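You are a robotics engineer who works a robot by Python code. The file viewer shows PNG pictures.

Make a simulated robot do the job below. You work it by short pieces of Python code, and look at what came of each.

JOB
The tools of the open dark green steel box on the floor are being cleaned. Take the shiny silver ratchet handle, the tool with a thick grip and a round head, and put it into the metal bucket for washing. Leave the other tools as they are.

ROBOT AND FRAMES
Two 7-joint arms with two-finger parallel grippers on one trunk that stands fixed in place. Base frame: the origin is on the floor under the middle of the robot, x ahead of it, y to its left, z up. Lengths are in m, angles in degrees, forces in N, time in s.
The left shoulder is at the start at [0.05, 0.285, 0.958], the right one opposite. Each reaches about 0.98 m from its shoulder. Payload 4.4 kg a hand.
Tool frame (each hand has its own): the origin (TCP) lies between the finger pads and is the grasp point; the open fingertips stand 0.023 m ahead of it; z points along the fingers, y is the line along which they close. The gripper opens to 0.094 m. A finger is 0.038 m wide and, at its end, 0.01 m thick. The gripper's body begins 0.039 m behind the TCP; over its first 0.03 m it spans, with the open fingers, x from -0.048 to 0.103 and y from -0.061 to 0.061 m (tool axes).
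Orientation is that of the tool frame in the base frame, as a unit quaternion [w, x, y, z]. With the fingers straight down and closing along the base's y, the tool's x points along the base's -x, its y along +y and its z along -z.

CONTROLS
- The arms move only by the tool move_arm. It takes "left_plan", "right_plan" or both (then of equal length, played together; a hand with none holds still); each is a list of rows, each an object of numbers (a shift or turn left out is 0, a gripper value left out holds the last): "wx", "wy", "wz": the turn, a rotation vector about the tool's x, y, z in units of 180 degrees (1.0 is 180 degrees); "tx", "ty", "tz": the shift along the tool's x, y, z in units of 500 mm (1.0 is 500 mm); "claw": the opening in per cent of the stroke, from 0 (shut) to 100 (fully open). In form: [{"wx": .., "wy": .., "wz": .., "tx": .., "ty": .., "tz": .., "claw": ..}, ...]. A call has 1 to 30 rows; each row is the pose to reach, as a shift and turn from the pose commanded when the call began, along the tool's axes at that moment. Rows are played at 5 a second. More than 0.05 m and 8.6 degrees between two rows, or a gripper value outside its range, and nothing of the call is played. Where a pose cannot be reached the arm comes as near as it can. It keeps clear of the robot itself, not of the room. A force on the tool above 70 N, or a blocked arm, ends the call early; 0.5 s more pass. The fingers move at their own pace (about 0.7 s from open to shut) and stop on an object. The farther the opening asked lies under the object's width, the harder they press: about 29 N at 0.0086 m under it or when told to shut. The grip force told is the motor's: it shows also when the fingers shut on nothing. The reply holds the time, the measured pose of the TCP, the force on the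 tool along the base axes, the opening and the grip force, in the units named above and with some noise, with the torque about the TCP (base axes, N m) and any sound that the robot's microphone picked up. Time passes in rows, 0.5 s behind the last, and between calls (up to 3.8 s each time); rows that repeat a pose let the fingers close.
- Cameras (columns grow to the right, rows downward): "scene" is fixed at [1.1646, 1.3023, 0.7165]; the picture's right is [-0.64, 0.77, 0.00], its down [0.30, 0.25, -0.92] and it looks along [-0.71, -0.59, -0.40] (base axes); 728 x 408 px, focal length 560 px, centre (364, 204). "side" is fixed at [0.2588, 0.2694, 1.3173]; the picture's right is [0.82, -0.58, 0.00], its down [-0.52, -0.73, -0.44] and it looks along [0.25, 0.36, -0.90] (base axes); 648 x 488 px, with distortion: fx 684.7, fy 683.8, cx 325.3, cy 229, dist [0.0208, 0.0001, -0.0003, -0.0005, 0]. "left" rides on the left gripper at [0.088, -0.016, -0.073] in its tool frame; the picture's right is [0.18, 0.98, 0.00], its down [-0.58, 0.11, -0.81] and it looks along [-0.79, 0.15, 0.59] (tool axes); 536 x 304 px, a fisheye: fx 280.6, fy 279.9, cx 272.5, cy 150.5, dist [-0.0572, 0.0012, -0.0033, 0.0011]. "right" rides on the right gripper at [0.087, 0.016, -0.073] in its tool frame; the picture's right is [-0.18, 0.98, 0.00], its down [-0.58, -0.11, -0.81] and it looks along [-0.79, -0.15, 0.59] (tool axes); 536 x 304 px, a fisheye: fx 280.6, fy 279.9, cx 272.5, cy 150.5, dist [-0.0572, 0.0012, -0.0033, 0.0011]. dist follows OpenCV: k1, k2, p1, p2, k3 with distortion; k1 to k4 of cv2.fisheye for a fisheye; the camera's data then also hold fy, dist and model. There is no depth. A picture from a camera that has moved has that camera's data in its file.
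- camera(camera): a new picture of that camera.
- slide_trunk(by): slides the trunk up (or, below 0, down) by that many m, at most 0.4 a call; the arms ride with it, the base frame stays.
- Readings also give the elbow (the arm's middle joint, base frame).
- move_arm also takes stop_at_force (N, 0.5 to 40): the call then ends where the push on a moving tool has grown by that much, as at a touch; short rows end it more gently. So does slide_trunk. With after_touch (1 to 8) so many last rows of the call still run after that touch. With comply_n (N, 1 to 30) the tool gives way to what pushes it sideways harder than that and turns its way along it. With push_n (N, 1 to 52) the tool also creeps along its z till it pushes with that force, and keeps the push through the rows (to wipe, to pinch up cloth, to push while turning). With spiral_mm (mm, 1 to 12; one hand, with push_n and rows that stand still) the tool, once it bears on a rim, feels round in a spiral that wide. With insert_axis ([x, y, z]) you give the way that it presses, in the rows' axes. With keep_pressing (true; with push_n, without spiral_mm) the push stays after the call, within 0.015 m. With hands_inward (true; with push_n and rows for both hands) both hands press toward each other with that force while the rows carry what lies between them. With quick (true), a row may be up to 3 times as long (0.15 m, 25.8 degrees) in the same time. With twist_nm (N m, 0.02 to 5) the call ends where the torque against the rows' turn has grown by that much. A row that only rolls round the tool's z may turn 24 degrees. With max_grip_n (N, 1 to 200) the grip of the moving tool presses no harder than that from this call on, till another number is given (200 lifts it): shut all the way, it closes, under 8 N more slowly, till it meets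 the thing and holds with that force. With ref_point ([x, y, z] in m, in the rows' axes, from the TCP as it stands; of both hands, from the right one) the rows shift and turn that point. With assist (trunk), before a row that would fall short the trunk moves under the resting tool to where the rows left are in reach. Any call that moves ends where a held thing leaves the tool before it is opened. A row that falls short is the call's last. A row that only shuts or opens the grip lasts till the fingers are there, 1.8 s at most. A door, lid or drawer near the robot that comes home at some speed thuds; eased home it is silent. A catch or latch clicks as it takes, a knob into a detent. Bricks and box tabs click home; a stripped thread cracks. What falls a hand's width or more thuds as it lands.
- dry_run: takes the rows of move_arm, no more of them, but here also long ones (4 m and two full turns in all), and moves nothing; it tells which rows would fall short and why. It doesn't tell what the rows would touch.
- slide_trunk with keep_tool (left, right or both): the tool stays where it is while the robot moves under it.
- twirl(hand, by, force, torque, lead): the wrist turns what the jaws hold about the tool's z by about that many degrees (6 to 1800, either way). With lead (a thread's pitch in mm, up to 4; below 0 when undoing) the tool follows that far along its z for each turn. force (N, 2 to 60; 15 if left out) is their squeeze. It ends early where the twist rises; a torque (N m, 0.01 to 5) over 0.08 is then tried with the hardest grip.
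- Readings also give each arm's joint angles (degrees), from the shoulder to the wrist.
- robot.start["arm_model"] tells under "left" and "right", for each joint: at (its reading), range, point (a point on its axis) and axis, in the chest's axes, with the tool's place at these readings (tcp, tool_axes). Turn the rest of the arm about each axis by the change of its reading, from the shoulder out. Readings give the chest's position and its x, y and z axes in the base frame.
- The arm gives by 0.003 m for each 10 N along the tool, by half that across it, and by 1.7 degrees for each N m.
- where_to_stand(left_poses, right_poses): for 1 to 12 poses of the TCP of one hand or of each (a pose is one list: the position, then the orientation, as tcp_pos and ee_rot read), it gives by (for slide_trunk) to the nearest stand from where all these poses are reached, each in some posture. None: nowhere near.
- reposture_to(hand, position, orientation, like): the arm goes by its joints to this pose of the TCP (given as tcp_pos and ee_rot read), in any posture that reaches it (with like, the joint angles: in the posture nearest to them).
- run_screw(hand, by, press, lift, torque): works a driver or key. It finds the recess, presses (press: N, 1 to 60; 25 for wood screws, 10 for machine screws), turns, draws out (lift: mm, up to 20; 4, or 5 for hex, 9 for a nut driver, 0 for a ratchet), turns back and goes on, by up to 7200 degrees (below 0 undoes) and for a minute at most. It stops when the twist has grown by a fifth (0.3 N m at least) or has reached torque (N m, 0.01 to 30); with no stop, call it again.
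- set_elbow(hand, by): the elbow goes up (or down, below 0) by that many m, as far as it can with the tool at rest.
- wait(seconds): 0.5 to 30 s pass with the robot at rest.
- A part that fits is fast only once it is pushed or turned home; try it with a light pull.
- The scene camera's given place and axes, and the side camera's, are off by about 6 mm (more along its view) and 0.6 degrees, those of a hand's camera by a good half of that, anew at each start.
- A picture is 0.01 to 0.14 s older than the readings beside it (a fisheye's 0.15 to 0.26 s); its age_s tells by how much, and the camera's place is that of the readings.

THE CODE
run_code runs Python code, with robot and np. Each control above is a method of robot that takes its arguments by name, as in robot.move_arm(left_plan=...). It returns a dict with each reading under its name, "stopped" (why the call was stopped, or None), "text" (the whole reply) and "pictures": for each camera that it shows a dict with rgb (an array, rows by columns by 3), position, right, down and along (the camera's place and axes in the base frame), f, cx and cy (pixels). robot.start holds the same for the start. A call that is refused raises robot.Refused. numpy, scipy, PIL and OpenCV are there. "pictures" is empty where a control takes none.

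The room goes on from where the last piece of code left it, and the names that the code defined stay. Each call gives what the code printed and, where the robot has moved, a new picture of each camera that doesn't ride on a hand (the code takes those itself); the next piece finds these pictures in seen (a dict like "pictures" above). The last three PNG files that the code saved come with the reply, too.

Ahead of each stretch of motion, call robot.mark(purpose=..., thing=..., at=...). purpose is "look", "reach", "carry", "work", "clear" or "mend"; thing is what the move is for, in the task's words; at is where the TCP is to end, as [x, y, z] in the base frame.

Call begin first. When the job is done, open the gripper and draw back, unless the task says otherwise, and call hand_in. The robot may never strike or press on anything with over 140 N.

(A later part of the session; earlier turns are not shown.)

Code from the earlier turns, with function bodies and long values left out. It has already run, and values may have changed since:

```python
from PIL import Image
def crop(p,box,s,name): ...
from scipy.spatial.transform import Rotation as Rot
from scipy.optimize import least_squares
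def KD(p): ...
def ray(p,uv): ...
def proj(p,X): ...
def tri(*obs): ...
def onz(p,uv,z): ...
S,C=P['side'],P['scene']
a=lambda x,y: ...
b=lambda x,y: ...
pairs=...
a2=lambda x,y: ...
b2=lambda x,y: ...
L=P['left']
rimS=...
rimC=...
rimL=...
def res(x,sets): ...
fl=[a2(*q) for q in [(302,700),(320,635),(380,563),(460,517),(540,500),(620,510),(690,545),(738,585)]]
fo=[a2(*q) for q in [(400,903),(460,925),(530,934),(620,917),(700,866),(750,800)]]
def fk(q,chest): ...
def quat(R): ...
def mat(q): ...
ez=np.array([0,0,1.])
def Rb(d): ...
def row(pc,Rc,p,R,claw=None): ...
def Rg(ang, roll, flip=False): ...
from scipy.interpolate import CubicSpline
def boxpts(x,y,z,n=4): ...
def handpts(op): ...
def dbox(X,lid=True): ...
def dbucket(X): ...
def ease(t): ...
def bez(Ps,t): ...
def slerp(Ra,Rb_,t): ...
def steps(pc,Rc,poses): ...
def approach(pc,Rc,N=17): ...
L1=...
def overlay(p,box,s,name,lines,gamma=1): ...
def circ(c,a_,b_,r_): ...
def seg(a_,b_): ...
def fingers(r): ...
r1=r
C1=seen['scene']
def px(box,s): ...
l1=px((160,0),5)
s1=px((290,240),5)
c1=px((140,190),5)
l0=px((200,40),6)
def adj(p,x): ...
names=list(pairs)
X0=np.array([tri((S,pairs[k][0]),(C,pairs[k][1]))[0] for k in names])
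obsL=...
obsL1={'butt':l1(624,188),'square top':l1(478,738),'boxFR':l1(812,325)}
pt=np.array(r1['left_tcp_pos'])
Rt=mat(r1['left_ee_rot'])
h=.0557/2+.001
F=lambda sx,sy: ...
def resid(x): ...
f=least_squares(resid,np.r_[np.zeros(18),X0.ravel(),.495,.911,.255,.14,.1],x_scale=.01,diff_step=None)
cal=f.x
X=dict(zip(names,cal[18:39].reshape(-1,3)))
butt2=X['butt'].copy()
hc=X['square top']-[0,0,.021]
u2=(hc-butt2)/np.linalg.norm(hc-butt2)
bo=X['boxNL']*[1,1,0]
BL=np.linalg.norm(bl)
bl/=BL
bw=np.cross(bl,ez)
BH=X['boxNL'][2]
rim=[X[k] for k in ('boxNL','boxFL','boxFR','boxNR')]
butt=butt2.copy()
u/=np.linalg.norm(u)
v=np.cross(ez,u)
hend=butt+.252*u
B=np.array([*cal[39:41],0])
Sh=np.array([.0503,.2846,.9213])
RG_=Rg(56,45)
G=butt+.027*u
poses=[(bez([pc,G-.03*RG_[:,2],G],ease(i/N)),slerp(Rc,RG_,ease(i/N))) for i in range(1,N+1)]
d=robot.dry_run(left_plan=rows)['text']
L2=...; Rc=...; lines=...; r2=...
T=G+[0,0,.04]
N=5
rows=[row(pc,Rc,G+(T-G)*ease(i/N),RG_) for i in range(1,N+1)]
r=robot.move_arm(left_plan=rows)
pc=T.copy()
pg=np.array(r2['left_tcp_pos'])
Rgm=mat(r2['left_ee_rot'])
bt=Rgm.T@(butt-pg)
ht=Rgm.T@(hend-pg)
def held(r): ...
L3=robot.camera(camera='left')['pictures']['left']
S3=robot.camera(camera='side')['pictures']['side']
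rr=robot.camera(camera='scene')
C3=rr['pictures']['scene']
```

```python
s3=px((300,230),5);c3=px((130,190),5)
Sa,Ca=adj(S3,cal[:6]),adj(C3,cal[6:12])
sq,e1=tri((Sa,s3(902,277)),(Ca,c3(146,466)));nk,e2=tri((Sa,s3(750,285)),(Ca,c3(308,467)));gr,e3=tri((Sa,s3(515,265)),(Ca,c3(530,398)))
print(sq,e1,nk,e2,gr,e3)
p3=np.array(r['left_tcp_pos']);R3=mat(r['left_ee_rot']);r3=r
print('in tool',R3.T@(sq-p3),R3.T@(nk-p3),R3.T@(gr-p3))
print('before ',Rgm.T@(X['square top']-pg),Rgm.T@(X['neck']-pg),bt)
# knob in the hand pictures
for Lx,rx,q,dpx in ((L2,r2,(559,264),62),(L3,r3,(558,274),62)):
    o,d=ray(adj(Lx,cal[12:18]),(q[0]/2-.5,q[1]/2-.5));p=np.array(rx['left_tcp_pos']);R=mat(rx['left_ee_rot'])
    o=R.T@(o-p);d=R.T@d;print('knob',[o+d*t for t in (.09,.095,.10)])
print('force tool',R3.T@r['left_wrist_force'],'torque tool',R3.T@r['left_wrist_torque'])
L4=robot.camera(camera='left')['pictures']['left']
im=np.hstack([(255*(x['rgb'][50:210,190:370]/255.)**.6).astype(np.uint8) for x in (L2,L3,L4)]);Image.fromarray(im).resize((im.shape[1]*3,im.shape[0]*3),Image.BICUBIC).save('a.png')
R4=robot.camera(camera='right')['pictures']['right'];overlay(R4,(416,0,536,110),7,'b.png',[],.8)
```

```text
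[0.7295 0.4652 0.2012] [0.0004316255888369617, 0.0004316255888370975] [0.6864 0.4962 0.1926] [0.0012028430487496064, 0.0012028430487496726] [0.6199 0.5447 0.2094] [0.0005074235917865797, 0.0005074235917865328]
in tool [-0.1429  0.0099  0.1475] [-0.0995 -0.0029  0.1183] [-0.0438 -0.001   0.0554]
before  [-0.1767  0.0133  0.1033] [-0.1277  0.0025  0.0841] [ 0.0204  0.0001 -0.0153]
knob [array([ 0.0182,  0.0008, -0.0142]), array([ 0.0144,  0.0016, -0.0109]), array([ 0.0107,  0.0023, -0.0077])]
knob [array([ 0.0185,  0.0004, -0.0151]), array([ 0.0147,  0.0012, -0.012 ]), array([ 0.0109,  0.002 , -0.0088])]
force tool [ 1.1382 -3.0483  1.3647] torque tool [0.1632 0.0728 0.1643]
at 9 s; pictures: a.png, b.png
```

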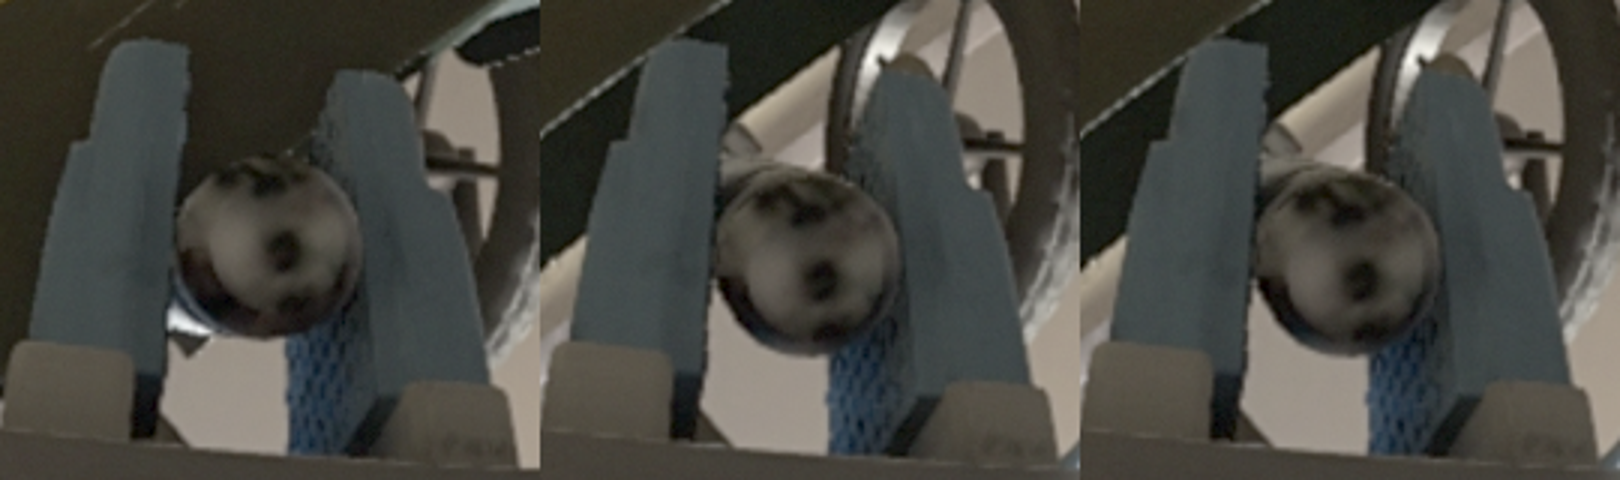

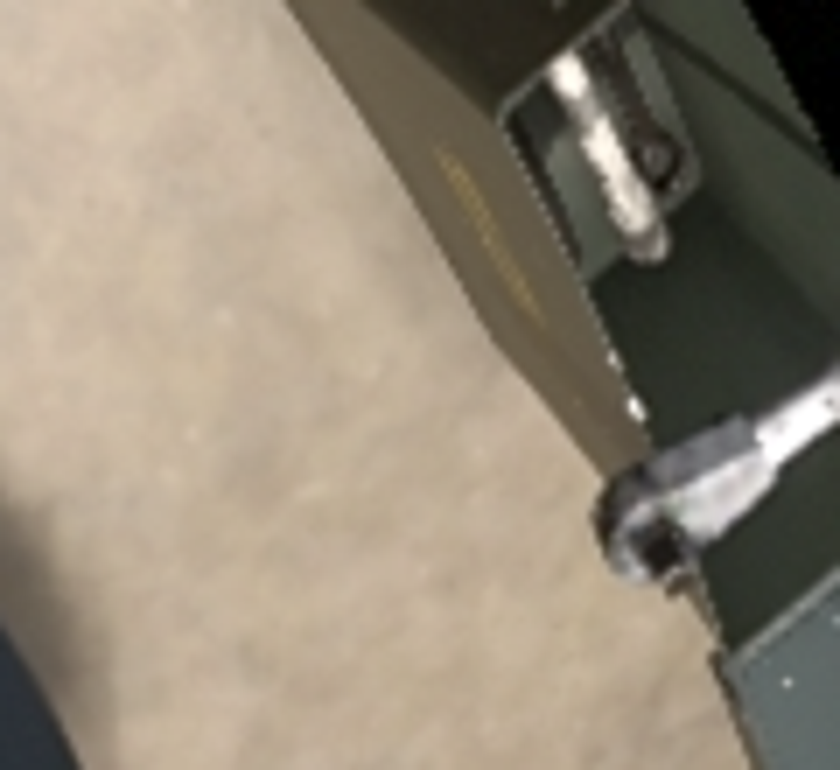

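```python
kn=np.array([.0147,0,-.012]);wt=R3.T@(nk-p3)-kn;wt/=np.linalg.norm(wt)
nt=Rot.from_rotvec([0,np.radians(14.8),0]).apply(Rgm.T@ez);nt-=wt*(nt@wt);nt/=np.linalg.norm(nt)
print(wt,nt,'square predicted',kn+wt*.223+nt*.019)
def ratchet_local():
    o=[]
    for s in np.arange(0,.2521,.001):
        if s<.18:
            if round(s*1000)%6: continue
            rr=.0113 if s<.095 else .008
            o+=[[s,rr*np.cos(t),rr*np.sin(t)] for t in np.arange(8)*np.pi/4]
        else:
            hw=max(np.sqrt(max(0,.022**2-(s-.23)**2)),(.011+(s-.18)*.23) if s<.222 else 0)
            o+=[[s,a_*hw,b_] for a_ in(-1,0,1) for b_ in(-.009,0,.009)]
    o+=[[.23+i,j,.02] for i in(-.006,.006) for j in(-.006,.006)]
    return np.array(o)
RL=ratchet_local()
def ratchet_tool(kn,wt,nt): return kn+(RL-[.007,0,0])@np.stack([wt,np.cross(nt,wt),nt])
RT=ratchet_tool(kn,wt,nt)
yt=np.array([0,1.,0]);yt-=wt*(yt@wt);yt/=np.linalg.norm(yt);Mt=np.stack([wt,yt,np.cross(wt,yt)],1)
def Rw(az,pit,roll):
    az,pit,roll=np.radians([az,pit,roll]);hz=np.array([np.cos(az),np.sin(az),0]);w=np.cos(pit)*hz-np.sin(pit)*ez
    side=np.cross(ez,hz);up=np.cross(w,side);y=np.cos(roll)*side+np.sin(roll)*up
    return np.stack([w,y,np.cross(w,y)],1)@Mt.T
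w=R3@wt;az0=np.degrees(np.arctan2(w[1],w[0]));pit0=np.degrees(-np.arcsin(w[2]));sd=np.cross(ez,w);sd/=np.linalg.norm(sd);ro0=np.degrees(np.arctan2((R3@yt)@np.cross(w,sd),(R3@yt)@sd))
print(az0,pit0,ro0,np.abs(Rw(az0,pit0,ro0)-R3).max())
BW=(X['boxNR']-X['boxNL'])@bw
sc=(BW-(p3+R3@kn-bo)@bw)/(w@bw);ct=kn+wt*sc;cw=p3+R3@ct;print('contact s',sc+.007,cw)
def low(p,R):
    Y=RT@R.T+p;m=np.abs((Y-bo)@bw-BW+.0005)<.001;return Y[m,2].min()
z0=low(p3,R3);print('low',z0,BH)
N=14;poses=[]
for i in range(1,N+1):
    t=i/N;ro=ro0+(90-ro0)*ease(min(1,t/.9));R=Rw(az0,pit0+(30-pit0)*ease(t),ro);p=cw-R@ct
    gap=.002*min(1,3*t)+.018*ease(np.clip((t-.6)/.4,0,1))
    p=p+ez*(z0+gap-low(p,R));poses.append((p,R));Hh=handpts(.02)@R.T+p
    print(p,round(ro),round(gap,4),round(np.linalg.norm(p-.162*R[:,2]-Sh),3),round(dbox(Hh),3),round(dbucket(Hh),3))
print(steps(p3,R3,poses))
rows=[row(p3,R3,p,R) for p,R in poses];print(robot.dry_run(left_plan=rows)['text'])
```

```text
[-0.6592 -0.0167  0.7518] [-0.5412  0.7046 -0.4589] square predicted [-0.1426  0.0097  0.1469]
-35.64014472208735 11.505468409578762 45.64217543281484 2.220446049250313e-16
contact s 0.2170184099662522 [0.7156 0.4752 0.1853]
low 0.17575105349157377 0.1752054854833515
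[0.5626 0.5824 0.2267] 46 0.0004 0.769 0.034 0.087
[0.563  0.582  0.2297] 48 0.0009 0.766 0.036 0.086
[0.5636 0.5814 0.2348] 52 0.0013 0.762 0.04 0.084
[0.5645 0.5806 0.241 ] 56 0.0017 0.758 0.044 0.083
[0.5657 0.5795 0.2483] 61 0.002 0.753 0.049 0.084
[0.5672 0.5783 0.2564] 66 0.002 0.749 0.055 0.088
[0.5689 0.5768 0.2643] 72 0.002 0.745 0.061 0.09
[0.5709 0.5753 0.2724] 77 0.002 0.741 0.068 0.091
[0.5729 0.5737 0.2801] 82 0.0025 0.738 0.074 0.096
[0.5749 0.5723 0.2898] 86 0.0054 0.733 0.083 0.103
[0.5767 0.571  0.2996] 88 0.01 0.727 0.092 0.112
[0.5781 0.57   0.3078] 90 0.0149 0.721 0.1 0.12
[0.579  0.5693 0.3141] 90 0.0186 0.716 0.105 0.126
[0.5793 0.5691 0.3161] 90 0.02 0.714 0.107 0.128
(np.float64(0.010020773318562996), np.float64(5.880250384111752))
every row is in reach
at 9 s; pictures: scene, side
```

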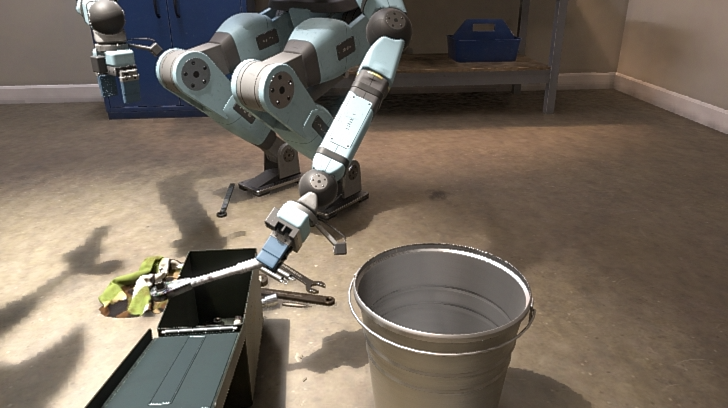

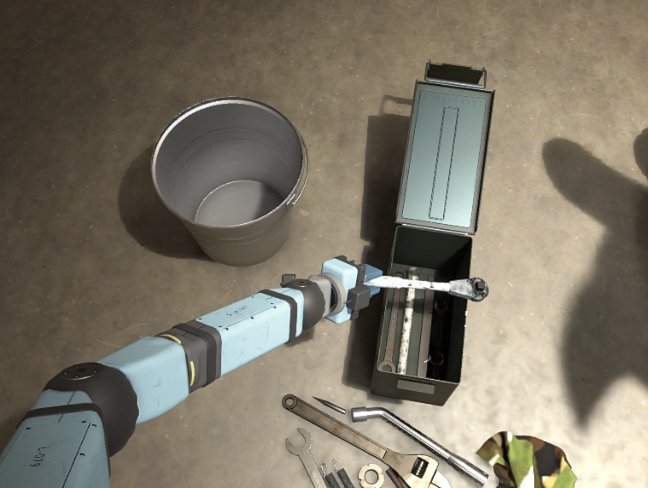

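```python
robot.mark(purpose='carry',thing='ratchet handle',at=[float(x) for x in poses[-1][0]])
r=robot.move_arm(left_plan=rows);print(r['text'][:420]);r4=r
def held(r):
    p=np.array(r['left_tcp_pos']);R=mat(r['left_ee_rot']);return [(seg(p+R@(kn-.007*wt),p+R@(kn+.245*wt)),'red')]+fingers(r)
L5=robot.camera(camera='left')['pictures']['left']
im=np.hstack([(255*(x['rgb'][50:210,190:370]/255.)**.6).astype(np.uint8) for x in (L3,L5)]);Image.fromarray(im).resize((im.shape[1]*3,im.shape[0]*3),Image.BICUBIC).save('a.png')
S4=adj(robot.camera(camera='side')['pictures']['side'],cal[:6]);C4=adj(robot.camera(camera='scene')['pictures']['scene'],cal[6:12])
overlay(S4,(300,210,520,350),5,'b.png',held(r));overlay(C4,(130,150,340,320),5,'c.png',held(r))
```

```text
clock: 12.9
left_tcp_pos: [0.5799, 0.5691, 0.3155]
left_ee_rot: [0.287, 0.632, 0.53, 0.488]
left_wrist_force: [-0.3, 0.0, -5.1]
left_wrist_torque: [0.31, 0.5, 0.02]
left_opening: 0.0196
left_grasp_force: 29.0
left_joint angles: [0.9, 25.0, 0.3, 64.6, -37.4, 2.0, -45.8]
left_elbow: [0.0741, 0.4608, 0.5369]
right_tcp_pos: [0.5111, 0.0098, 0.456]
right_ee_rot: [-0.001, 0.0, 1.0, 0.0]
right_wrist_force: [0.6, -0.7, 0.3]
at 13 s; pictures: scene, side, a.png, b.png, c.png
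```

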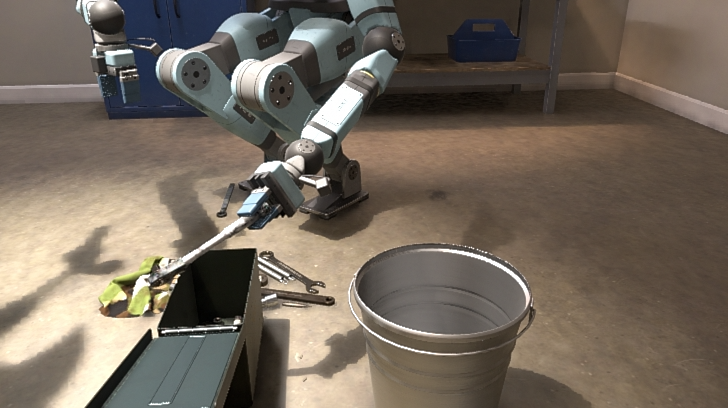

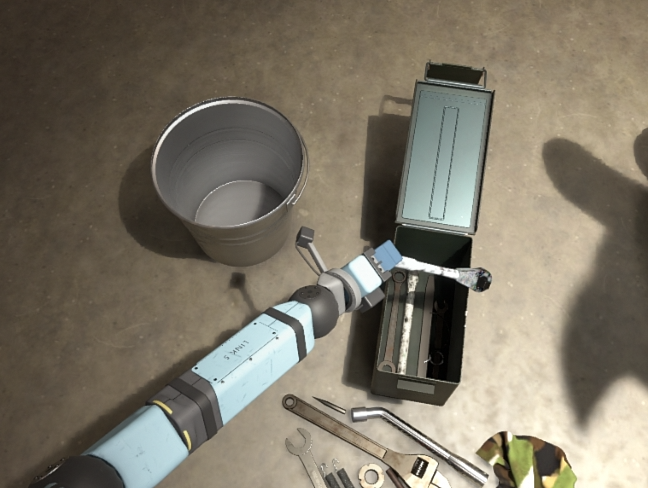

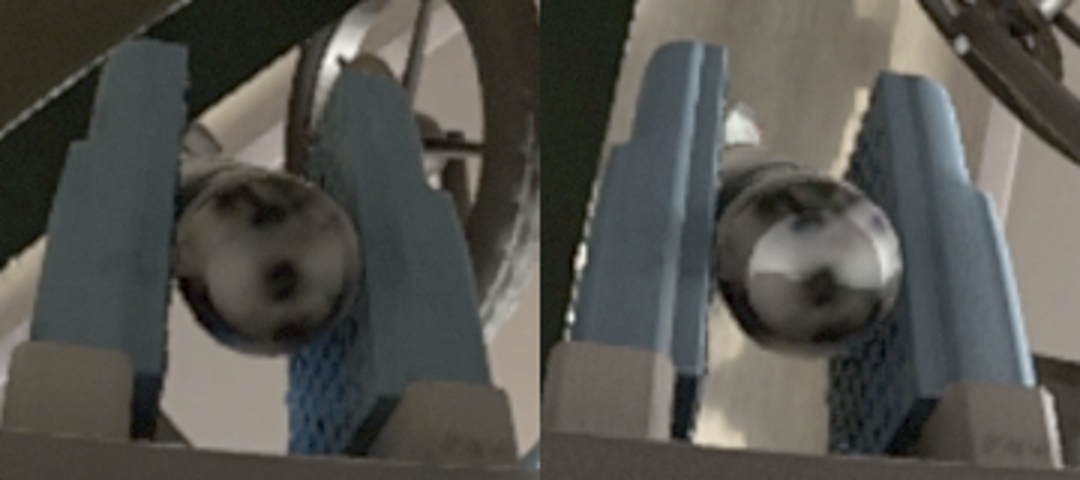

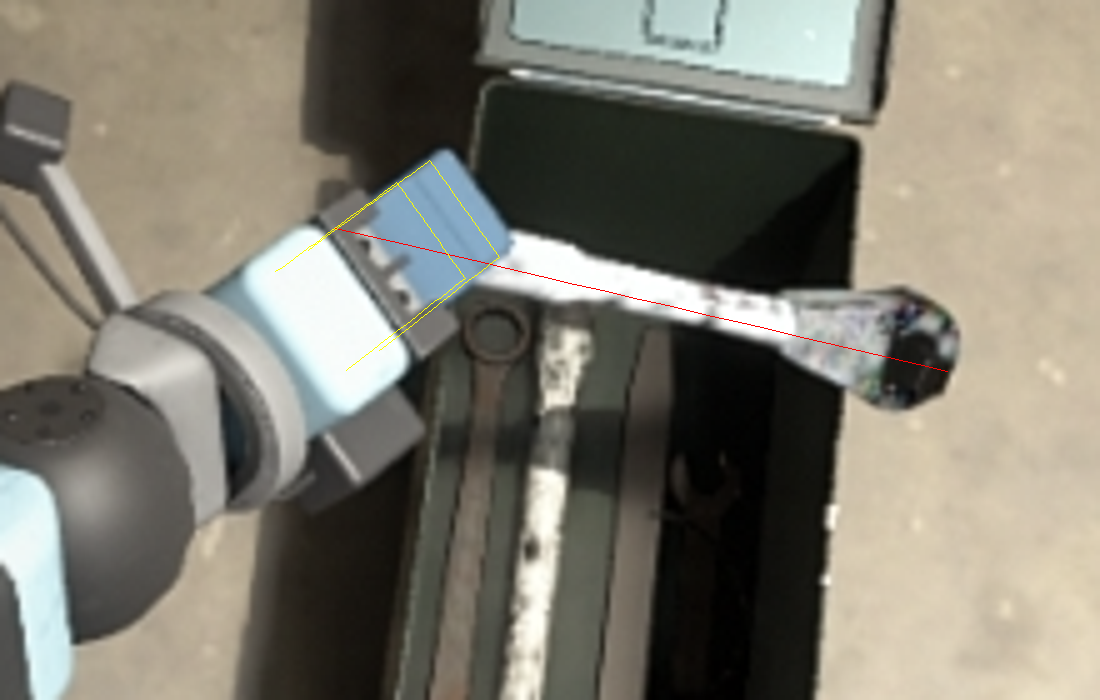

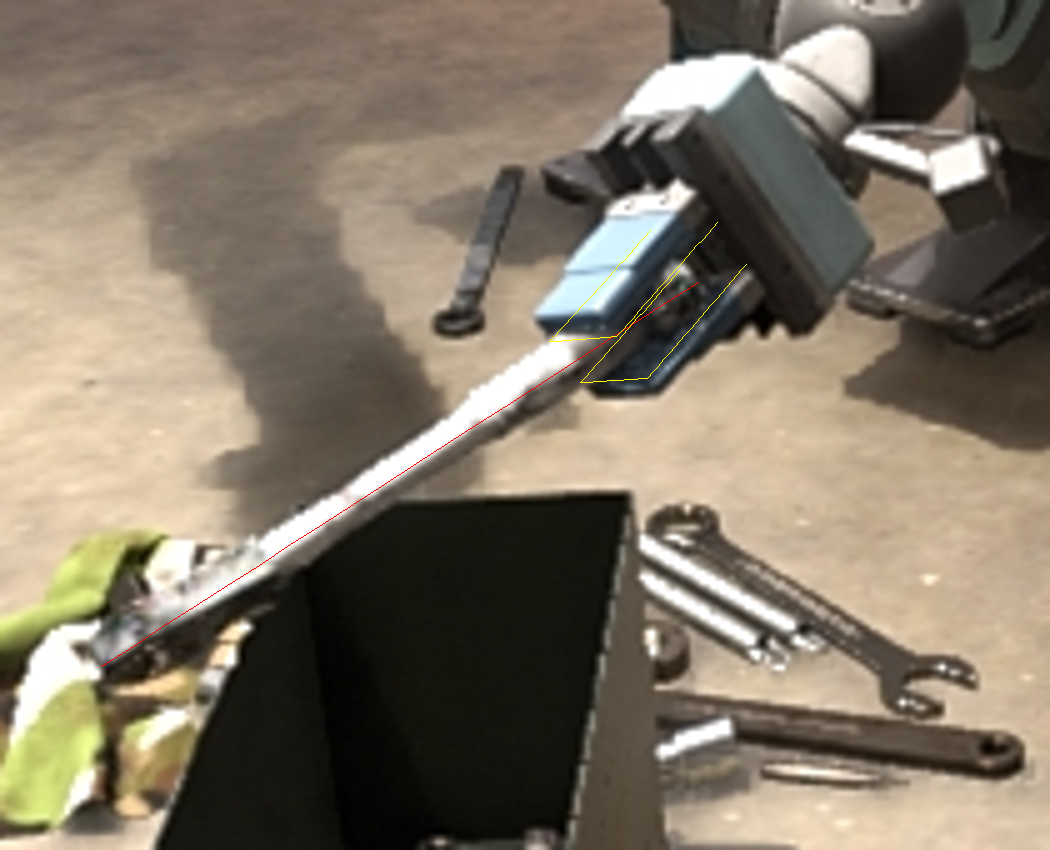

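```python
p4=np.array(r['left_tcp_pos']);R4m=mat(r['left_ee_rot'])
Q=Rot.from_rotvec([0,np.radians(2.0),0]);wt=Q.apply(wt);nt=Q.apply(nt);RT=ratchet_tool(kn,wt,nt)
yt=np.array([0,1.,0]);yt-=wt*(yt@wt);yt/=np.linalg.norm(yt);Mt=np.stack([wt,yt,np.cross(wt,yt)],1)
er=(B-Sh)*[1,1,0];rho=np.linalg.norm(er);er/=rho;et=np.cross(ez,er);hz=-et;azB=np.degrees(np.arctan2(hz[1],hz[0]));he=kn+.245*wt
print(rho,azB)
for z in (0,.005,.01,.02):
    f=least_squares(lambda x:res(np.array([x[0],x[1],z,x[2]]),[(adj(S,cal[:6]),fl)]),[.45,.85,.1]);print('inner floor',z,f.x)
def Rfin(lean,pit=90): return Rot.from_rotvec(-et*np.radians(lean)).as_matrix()@Rw(azB,pit,90)
HP=handpts(.04)
for lean in (0,3,6,9):
    R=Rfin(lean);best=None
    for rr in np.arange(.68,.76,.002):
        for z in np.arange(.24,.30,.001):
            p=Sh*[1,1,0]+er*rr+ez*z
            if np.linalg.norm(p-.162*R[:,2]-Sh)<.817 and dbucket(HP@R.T+p)>.011:
                if best is None or z<best[1]:best=(rr,z,p)
                break
    print(lean,best,'head end',best[2]+R@he,'tool z',R[:,2])
    if lean==6:PF,RF=best[2],R
PA=PF+ez*.04
H0=p4+R4m@he;HA=PA+RF@he
HM=B-.02*er+.035*hz+ez*.305
N=30
cs=CubicSpline([0,.17,.40,.56,.78,1],[H0,H0+[-.02,.04,.10],B+[.10,-.125,.335],HM,HA+.01*hz+ez*.125,HA])
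poses=[]
for i in range(1,N+1):
    t=i/N;tt=np.interp(t,np.linspace(0,1,101),np.r_[0,np.cumsum(np.minimum(1,np.minimum(np.linspace(.005,.995,100),np.linspace(.995,.005,100))/.16))]);tt/=np.sum(np.minimum(1,np.minimum(np.linspace(.005,.995,100),np.linspace(.995,.005,100))/.16))
    R=slerp(R4m,RF,ease(np.clip((t-.47)/.5,0,1)));H=cs(tt);p=H-R@he;poses.append((p,R));Y=RT@R.T+p;com=p+R@(kn+.14*wt)
    print(p,'pitch %.0f'%np.degrees(-np.arcsin((R@wt)[2])),'head r %.3f z %.3f com r %.3f'%(np.linalg.norm((H-B)[:2]),H[2],np.linalg.norm((com-B)[:2])),'wr %.3f box %.3f bk %.3f hand %.3f'%(np.linalg.norm(p-.162*R[:,2]-Sh),dbox(Y),dbucket(Y),dbucket(HP@R.T+p)))
print(steps(p4,R4m,poses))
rows=[row(p4,R4m,p,R) for p,R in poses];print(robot.dry_run(left_plan=rows)['text'])
```

```text
0.7623906446138209 -35.46088482966035
inner floor 0 [0.4947 0.9082 0.1025]
inner floor 0.005 [0.4938 0.9058 0.1021]
inner floor 0.01 [0.4929 0.9033 0.1017]
inner floor 0.02 [0.4912 0.8985 0.1009]
0 (np.float64(0.7120000000000001), np.float64(0.252), array([0.4634, 0.8645, 0.252 ])) head end [0.4653 0.8678 0.0256] tool z [ 0.3775  0.5078 -0.7743]
3 (np.float64(0.7140000000000001), np.float64(0.253), array([0.4645, 0.8662, 0.253 ])) head end [0.4733 0.8791 0.0271] tool z [ 0.4005  0.5401 -0.7402]
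6 (np.float64(0.7160000000000001), np.float64(0.255), array([0.4657, 0.8678, 0.255 ])) head end [0.4814 0.8903 0.0302] tool z [ 0.4225  0.5709 -0.704 ]
9 (np.float64(0.7180000000000001), np.float64(0.256), array([0.4668, 0.8694, 0.256 ])) head end [0.4893 0.9015 0.033 ] tool z [ 0.4433  0.6001 -0.6658]
[0.5809 0.566  0.319 ] pitch 29 head r 0.512 z 0.208 com r 0.433 wr 0.712 box 0.024 bk 0.198 hand 0.132
[0.5832 0.5583 0.3289] pitch 29 head r 0.520 z 0.218 com r 0.441 wr 0.703 box 0.036 bk 0.209 hand 0.144
[0.5855 0.5502 0.3443] pitch 29 head r 0.528 z 0.233 com r 0.449 wr 0.690 box 0.053 bk 0.223 hand 0.161
[0.5855 0.548  0.3639] pitch 29 head r 0.530 z 0.253 com r 0.451 wr 0.675 box 0.072 bk 0.235 hand 0.177
[0.5806 0.5588 0.3855] pitch 29 head r 0.519 z 0.274 com r 0.439 wr 0.660 box 0.089 bk 0.237 hand 0.188
[0.57   0.5846 0.4047] pitch 29 head r 0.491 z 0.293 com r 0.411 wr 0.650 box 0.106 bk 0.228 hand 0.188
[0.5546 0.6219 0.4199] pitch 29 head r 0.451 z 0.309 com r 0.371 wr 0.648 box 0.121 bk 0.213 hand 0.173
[0.5354 0.6675 0.4315] pitch 29 head r 0.402 z 0.320 com r 0.322 wr 0.654 box 0.133 bk 0.192 hand 0.160
[0.5132 0.7179 0.4398] pitch 29 head r 0.347 z 0.328 com r 0.267 wr 0.667 box 0.141 bk 0.167 hand 0.153
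[0.4889 0.77   0.445 ] pitch 29 head r 0.291 z 0.334 com r 0.209 wr 0.686 box 0.155 bk 0.137 hand 0.145
[0.4634 0.8205 0.4473] pitch 29 head r 0.235 z 0.336 com r 0.153 wr 0.710 box 0.181 bk 0.103 hand 0.144
[0.4377 0.866  0.4472] pitch 29 head r 0.183 z 0.336 com r 0.101 wr 0.734 box 0.213 bk 0.076 hand 0.144
[0.4124 0.9035 0.4448] pitch 29 head r 0.138 z 0.333 com r 0.058 wr 0.757 box 0.245 bk 0.068 hand 0.142
[0.3887 0.932  0.4401] pitch 29 head r 0.101 z 0.329 com r 0.031 wr 0.776 box 0.271 bk 0.076 hand 0.140
[0.3683 0.9522 0.4346] pitch 30 head r 0.071 z 0.321 com r 0.035 wr 0.790 box 0.292 bk 0.090 hand 0.139
[0.3533 0.9646 0.4307] pitch 32 head r 0.049 z 0.311 com r 0.051 wr 0.797 box 0.307 bk 0.097 hand 0.134
[0.345  0.9704 0.4275] pitch 35 head r 0.034 z 0.298 com r 0.063 wr 0.797 box 0.316 bk 0.099 hand 0.132
[0.3437 0.9706 0.4242] pitch 39 head r 0.025 z 0.282 com r 0.069 wr 0.793 box 0.320 bk 0.095 hand 0.129
[0.3488 0.9658 0.4202] pitch 44 head r 0.022 z 0.263 com r 0.070 wr 0.786 box 0.319 bk 0.089 hand 0.124
[0.3594 0.9565 0.4147] pitch 50 head r 0.020 z 0.242 com r 0.065 wr 0.776 box 0.314 bk 0.084 hand 0.118
[0.3744 0.9439 0.4069] pitch 56 head r 0.020 z 0.220 com r 0.057 wr 0.766 box 0.309 bk 0.082 hand 0.110
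[0.3922 0.929  0.3962] pitch 62 head r 0.021 z 0.197 com r 0.047 wr 0.759 box 0.302 bk 0.082 hand 0.103
[0.4112 0.9133 0.3823] pitch 68 head r 0.022 z 0.173 com r 0.038 wr 0.756 box 0.297 bk 0.080 hand 0.096
[0.4294 0.8983 0.3656] pitch 74 head r 0.023 z 0.149 com r 0.032 wr 0.757 box 0.292 bk 0.077 hand 0.091
[0.4451 0.8854 0.3466] pitch 78 head r 0.024 z 0.125 com r 0.029 wr 0.762 box 0.290 bk 0.073 hand 0.084
[0.4565 0.8759 0.328 ] pitch 82 head r 0.022 z 0.104 com r 0.029 wr 0.771 box 0.291 bk 0.071 hand 0.068
[0.4635 0.87   0.3133] pitch 84 head r 0.021 z 0.089 com r 0.030 wr 0.779 box 0.294 bk 0.070 hand 0.056
[0.4666 0.8673 0.3031] pitch 84 head r 0.019 z 0.078 com r 0.030 wr 0.785 box 0.297 bk 0.069 hand 0.048
[0.4666 0.8671 0.297 ] pitch 84 head r 0.019 z 0.072 com r 0.030 wr 0.788 box 0.300 bk 0.068 hand 0.043
[0.4657 0.8678 0.295 ] pitch 84 head r 0.019 z 0.070 com r 0.030 wr 0.790 box 0.301 bk 0.067 hand 0.041
(np.float64(0.05771034213952987), np.float64(6.346576144470153))
every row is in reach
at 13 s; pictures: scene, side
```

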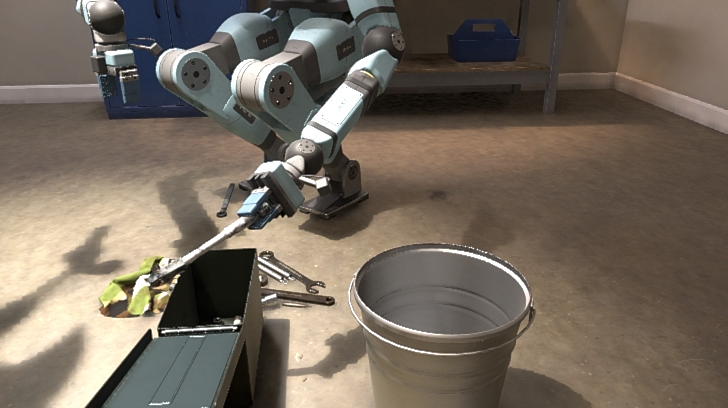

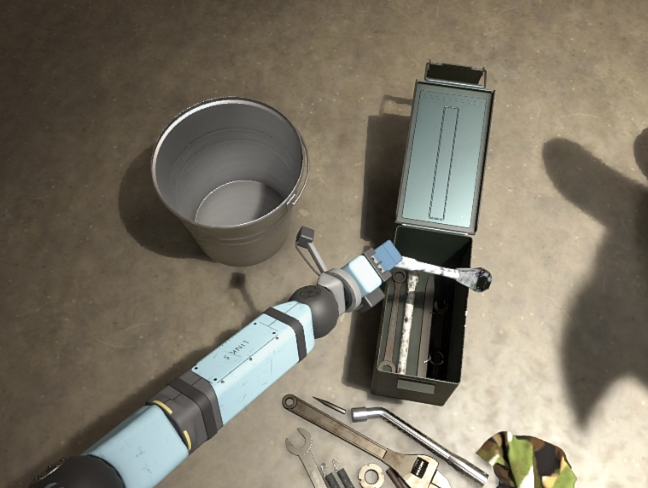

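```python
from scipy.interpolate import PchipInterpolator
HM=B-.02*er+.055*hz+ez*.315;tg=np.array([-.70,.56,-.44]);tg/=np.linalg.norm(tg)
ts=np.linspace(0,1,200)
path=np.array([bez([H0,H0+[-.01,.02,.14],HM-.16*tg,HM],t) for t in ts]+[bez([HM,HM+.07*tg,HA+ez*.12,HA],t) for t in ts[1:]])
sl=np.r_[0,np.cumsum(np.linalg.norm(np.diff(path,axis=0),axis=1))]
sp=PchipInterpolator([0,5,12,18,25,30],[0,1,1,.5,.46,0])(np.arange(30)+.5);ss=np.cumsum(sp)/sp.sum()*sl[-1]
poses=[];cl=[]
for i,s in enumerate(ss):
    t=(i+1)/30;H=np.array([np.interp(s,sl,path[:,k]) for k in range(3)])
    R=slerp(R4m,RF,ease(np.clip((t-.48)/.5,0,1)));p=H-R@he;poses.append((p,R));Y=RT@R.T+p;com=p+R@(kn+.14*wt)
    cl.append([dbox(Y),dbucket(Y),dbucket(HP@R.T+p),.82-np.linalg.norm(p-.162*R[:,2]-Sh)])
    print(p,'pitch %.0f'%np.degrees(-np.arcsin((R@wt)[2])),'head r %.3f z %.3f com r %.3f'%(np.linalg.norm((H-B)[:2]),H[2],np.linalg.norm((com-B)[:2])),np.array(cl[-1]))
cl=np.min(cl,0);st=steps(p4,R4m,poses);print(st,cl)
rows=[row(p4,R4m,p,R) for p,R in poses];d=robot.dry_run(left_plan=rows)['text'];print(d)
if 'every row' in d and st[0]<.0495 and st[1]<8.5 and cl[0]>.018 and cl[1]>.045 and cl[2]>.035 and cl[3]>.012:
    robot.mark(purpose='carry',thing='ratchet handle',at=[float(x) for x in PF])
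    r=robot.move_arm(left_plan=rows);print(r['stopped'],r['text'][:330]);r5=r
    L6=adj(robot.camera(camera='left')['pictures']['left'],cal[12:18])
    S5=adj(robot.camera(camera='side')['pictures']['side'],cal[:6]);C5=adj(robot.camera(camera='scene')['pictures']['scene'],cal[6:12])
    bk=[(circ(B+ez*.256,er,et,.1407),'cyan'),(circ(B+ez*.256,er,et,.130),'cyan'),(circ(B+ez*.005,er,et,.102),'lime')]
    overlay(L6,(0,0,536,304),2,'a.png',bk,.7);overlay(S5,(130,80,330,280),5,'b.png',held(r)+bk);overlay(C5,(330,170,560,408),4,'c.png',held(r)+bk)
```

```text
[0.5794 0.5701 0.3211] pitch 29 head r 0.508 z 0.210 com r 0.429 [0.0246 0.1949 0.1303 0.1087]
[0.5775 0.5746 0.3375] pitch 29 head r 0.503 z 0.226 com r 0.424 [0.0395 0.1975 0.1395 0.1204]
[0.5726 0.5867 0.3613] pitch 29 head r 0.490 z 0.250 com r 0.411 [0.0627 0.199  0.1526 0.136 ]
[0.5639 0.6087 0.3872] pitch 29 head r 0.467 z 0.276 com r 0.387 [0.0886 0.1979 0.1586 0.1501]
[0.5518 0.6386 0.4101] pitch 29 head r 0.435 z 0.299 com r 0.355 [0.1115 0.1948 0.1554 0.1585]
[0.5379 0.672  0.4278] pitch 29 head r 0.399 z 0.317 com r 0.319 [0.1292 0.1872 0.1553 0.1602]
[0.5226 0.7068 0.441 ] pitch 29 head r 0.362 z 0.330 com r 0.281 [0.1423 0.1756 0.1571 0.1564]
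[0.5062 0.7423 0.4505] pitch 29 head r 0.323 z 0.339 com r 0.241 [0.1532 0.1643 0.156  0.148 ]
[0.4886 0.778  0.4566] pitch 29 head r 0.284 z 0.345 com r 0.202 [0.1679 0.1419 0.1553 0.1357]
[0.4699 0.8135 0.4597] pitch 29 head r 0.244 z 0.348 com r 0.162 [0.1866 0.1188 0.1567 0.1202]
[0.4498 0.8483 0.4597] pitch 29 head r 0.204 z 0.348 com r 0.122 [0.2083 0.0961 0.1569 0.1019]
[0.4282 0.8821 0.4563] pitch 29 head r 0.164 z 0.345 com r 0.082 [0.2322 0.0801 0.1534 0.0814]
[0.405  0.9138 0.4495] pitch 29 head r 0.125 z 0.338 com r 0.046 [0.2573 0.0751 0.1469 0.0595]
[0.3816 0.9408 0.4393] pitch 29 head r 0.089 z 0.328 com r 0.028 [0.2799 0.0821 0.1407 0.0382]
[0.3596 0.9612 0.4275] pitch 30 head r 0.059 z 0.315 com r 0.043 [0.2994 0.0929 0.1311 0.0204]
[0.344  0.9733 0.4161] pitch 31 head r 0.038 z 0.299 com r 0.061 [0.3119 0.0978 0.1208 0.0092]
[0.3375 0.9778 0.4058] pitch 34 head r 0.027 z 0.280 com r 0.071 [0.3169 0.0949 0.1122 0.0049]
[0.3378 0.9767 0.3989] pitch 38 head r 0.021 z 0.261 com r 0.075 [0.3179 0.0834 0.1057 0.0073]
[0.3429 0.9716 0.394 ] pitch 42 head r 0.019 z 0.242 com r 0.075 [0.3169 0.0745 0.0999 0.0144]
[0.3521 0.9632 0.39  ] pitch 48 head r 0.018 z 0.222 com r 0.071 [0.3151 0.0689 0.0943 0.0245]
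[0.3647 0.9521 0.3855] pitch 54 head r 0.018 z 0.203 com r 0.065 [0.3129 0.0666 0.0888 0.0354]
[0.3798 0.9391 0.3795] pitch 60 head r 0.018 z 0.183 com r 0.058 [0.3108 0.0675 0.0838 0.0454]
[0.3964 0.9251 0.3712] pitch 66 head r 0.019 z 0.164 com r 0.050 [0.309  0.0704 0.0798 0.0526]
[0.4132 0.9109 0.3602] pitch 72 head r 0.019 z 0.145 com r 0.042 [0.307  0.0747 0.0773 0.0558]
[0.4291 0.8977 0.3468] pitch 77 head r 0.019 z 0.127 com r 0.036 [0.3052 0.073  0.0761 0.0546]
[0.4431 0.8862 0.3316] pitch 81 head r 0.019 z 0.108 com r 0.032 [0.3036 0.0712 0.0697 0.0498]
[0.4542 0.8772 0.3171] pitch 83 head r 0.019 z 0.093 com r 0.030 [0.3024 0.0696 0.0583 0.043 ]
[0.4617 0.871  0.3052] pitch 84 head r 0.019 z 0.080 com r 0.030 [0.3014 0.0684 0.049  0.0366]
[0.4654 0.8681 0.2976] pitch 84 head r 0.019 z 0.073 com r 0.030 [0.3009 0.0675 0.0431 0.032 ]
[0.4657 0.8678 0.295 ] pitch 84 head r 0.019 z 0.070 com r 0.030 [0.3009 0.0672 0.0409 0.0303]
(np.float64(0.04024913090489223), np.float64(6.32570514031829)) [0.0246 0.0666 0.0409 0.0049]
every row is in reach
at 13 s; pictures: scene, side
```

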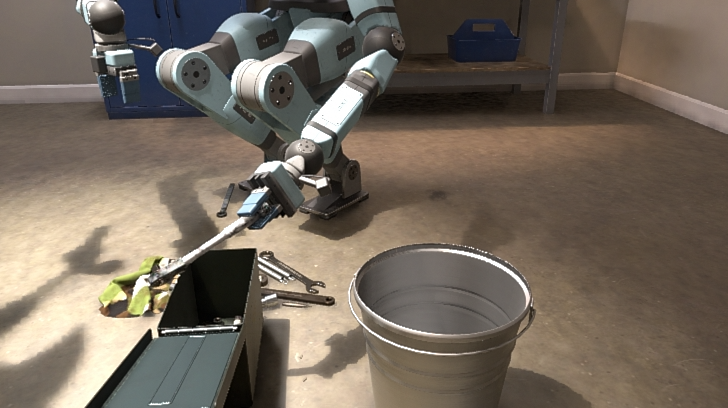

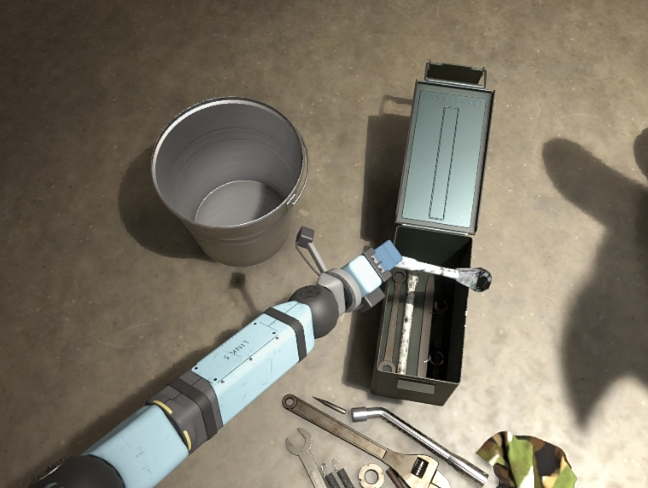

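```python
poses=[];cl=[]
for i,s in enumerate(ss):
    t=(i+1)/30;H=np.array([np.interp(s,sl,path[:,k]) for k in range(3)])
    R=slerp(R4m,RF,ease(np.clip((t-.40)/.55,0,1)));p=H-R@he;poses.append((p,R));Y=RT@R.T+p
    cl.append([dbox(Y),dbucket(Y),dbucket(HP@R.T+p),.82-np.linalg.norm(p-.162*R[:,2]-Sh)])
cl=np.min(cl,0);st=steps(p4,R4m,poses);print(st,cl)
rows=[row(p4,R4m,p,R) for p,R in poses];d=robot.dry_run(left_plan=rows)['text'];print(d)
bk=[(circ(B+ez*.256,er,et,.1407),'cyan'),(circ(B+ez*.256,er,et,.130),'cyan'),(circ(B+ez*.005,er,et,.102),'lime')]
def look(r,extra=True):
    global L6,S5,C5
    L6=adj(robot.camera(camera='left')['pictures']['left'],cal[12:18])
    S5=adj(robot.camera(camera='side')['pictures']['side'],cal[:6]);C5=adj(robot.camera(camera='scene')['pictures']['scene'],cal[6:12])
    ln=held(r)+bk if extra else []
    overlay(L6,(0,0,536,304),2,'a.png',bk if extra else [],.7);overlay(S5,(130,80,330,280),5,'b.png',ln);overlay(C5,(330,170,560,408),4,'c.png',ln)
if 'every row' in d and st[0]<.0495 and st[1]<8.5 and cl[0]>.018 and cl[1]>.045 and cl[2]>.035 and cl[3]>.012:
    robot.mark(purpose='carry',thing='ratchet handle',at=[float(x) for x in PF])
    r=robot.move_arm(left_plan=rows);print(r['stopped'],r['text'][:330]);r5=r;look(r)
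```

```text
(np.float64(0.04024913090489223), np.float64(5.7661738667593125)) [0.0246 0.0672 0.0409 0.0303]
every row is in reach
None clock: 19.7
left_tcp_pos: [0.4655, 0.8685, 0.2968]
left_ee_rot: [-0.168, 0.819, 0.425, 0.348]
left_wrist_force: [0.0, 0.4, -5.1]
left_wrist_torque: [-0.06, 0.04, 0.0]
left_opening: 0.0195
left_grasp_force: 28.6
left_joint angles: [35.7, 57.3, -93.6, 38.7, 7.7, -16.2, -51.8]
left_elbow: [0.1905, 0.6287, 0.7234]
right_tcp_pos: [0.
at 20 s; pictures: scene, side, a.png, b.png, c.png
```

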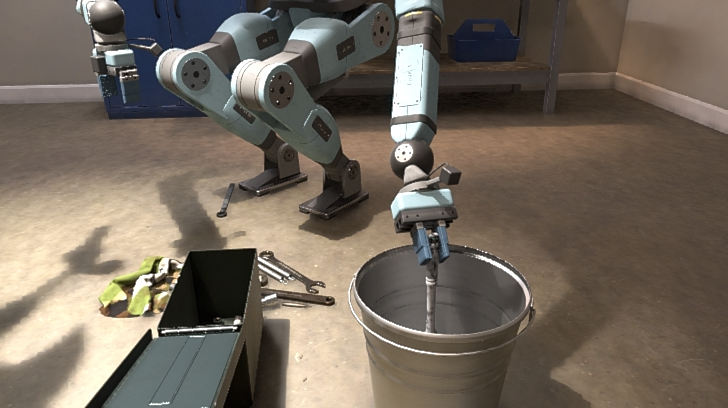

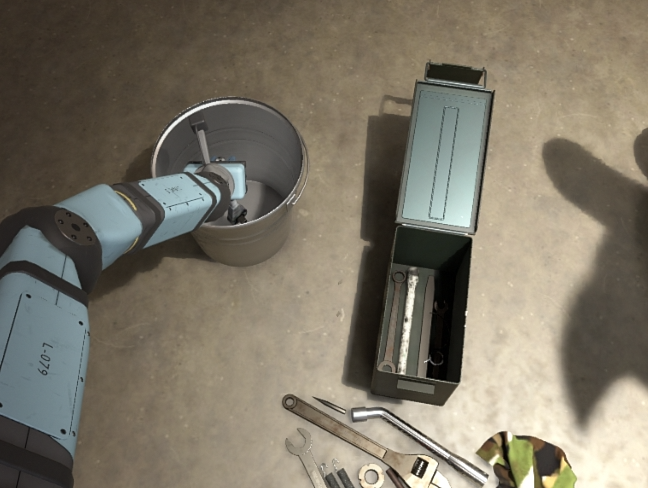

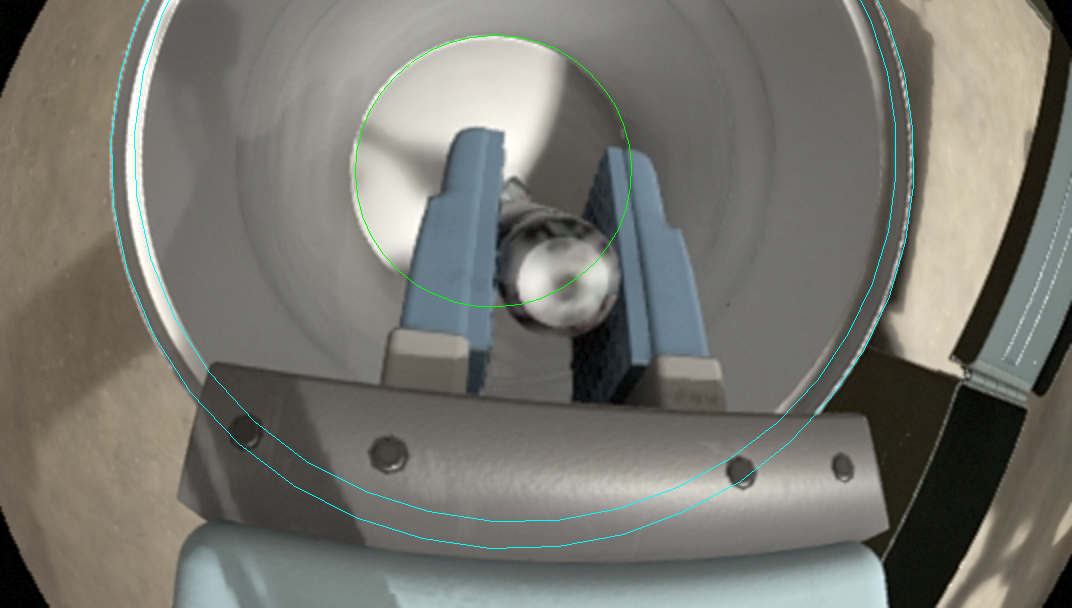

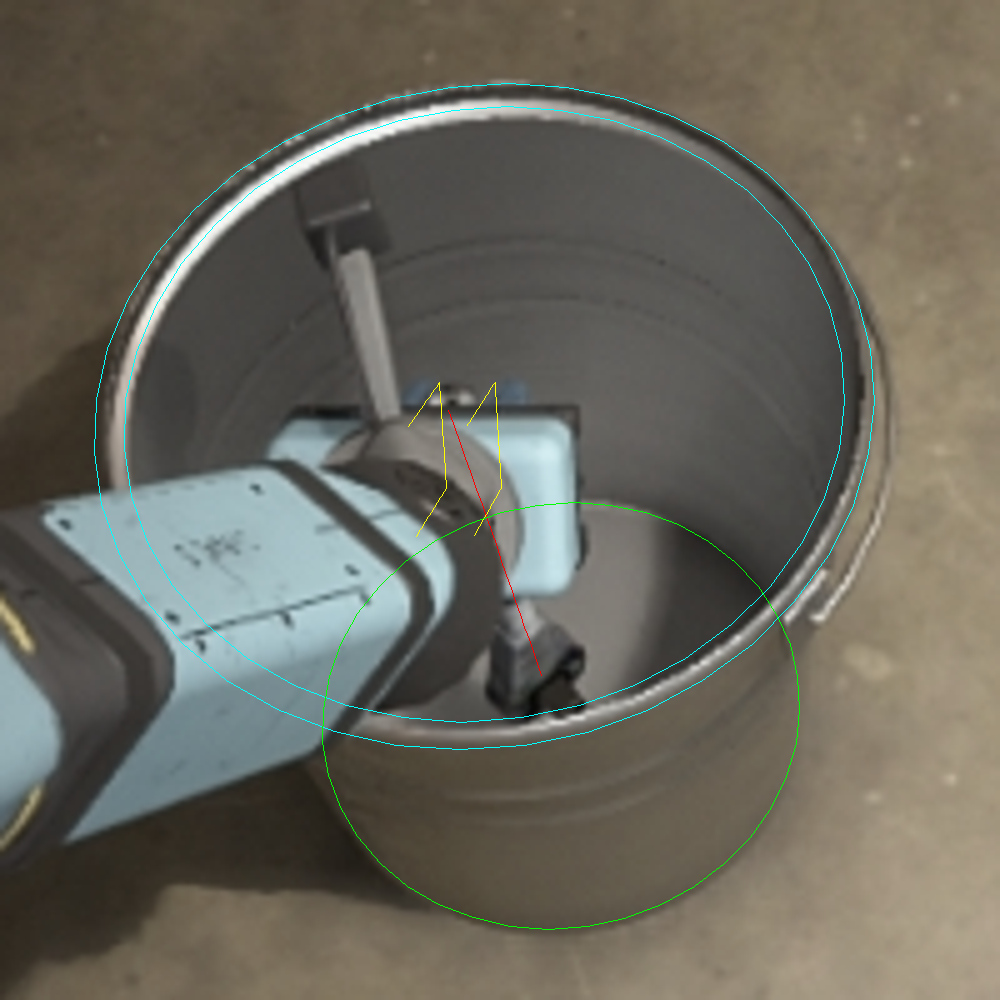

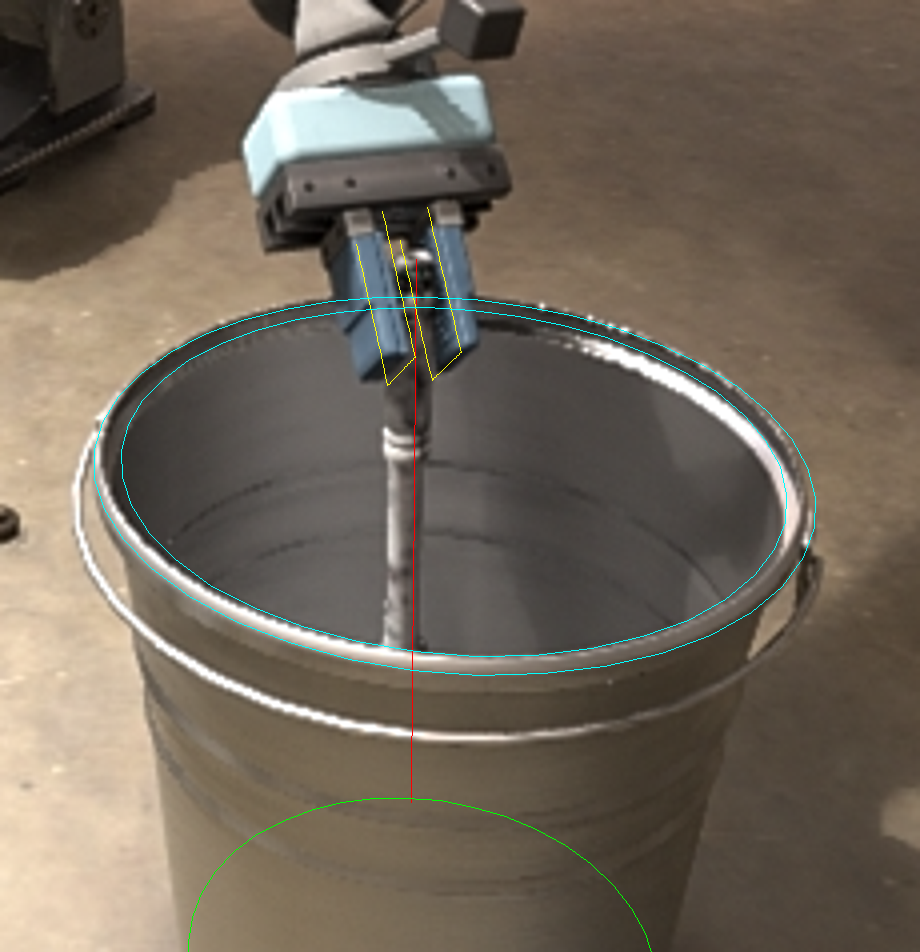

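```python
p5=np.array(r['left_tcp_pos']);R5=mat(r['left_ee_rot']);N=8
print(np.linalg.norm(PF-.162*R5[:,2]-Sh),dbucket(HP@R5.T+PF),PF+R5@he,r['chest position'])
rows=[row(p5,R5,p5+(PF-p5)*ease(i/N),R5) for i in range(1,N+1)];d=robot.dry_run(left_plan=rows)['text'];print(d)
if 'every row' in d:
    robot.mark(purpose='carry',thing='ratchet handle',at=[float(x) for x in PF])
    r=robot.move_arm(left_plan=rows,stop_at_force=4);print(r['stopped'],r['text'][:330]);r6=r;look(r)
```

```text
0.8161698958426462 0.011294995987852722 [0.4826 0.8904 0.0303] [0.0003, -0.0, 0.9207]
every row is in reach
None clock: 22.9
left_tcp_pos: [0.4671, 0.8666, 0.2548]
left_ee_rot: [-0.171, 0.82, 0.423, 0.346]
left_wrist_force: [0.5, -1.0, -5.5]
left_wrist_torque: [-0.06, 0.03, 0.01]
left_opening: 0.0195
left_grasp_force: 28.8
left_joint angles: [32.7, 46.2, -92.3, 19.2, 6.3, -8.0, -50.3]
left_elbow: [0.214, 0.5737, 0.6645]
right_tcp_pos: [0.5
at 23 s; pictures: scene, side, a.png, b.png, c.png
```

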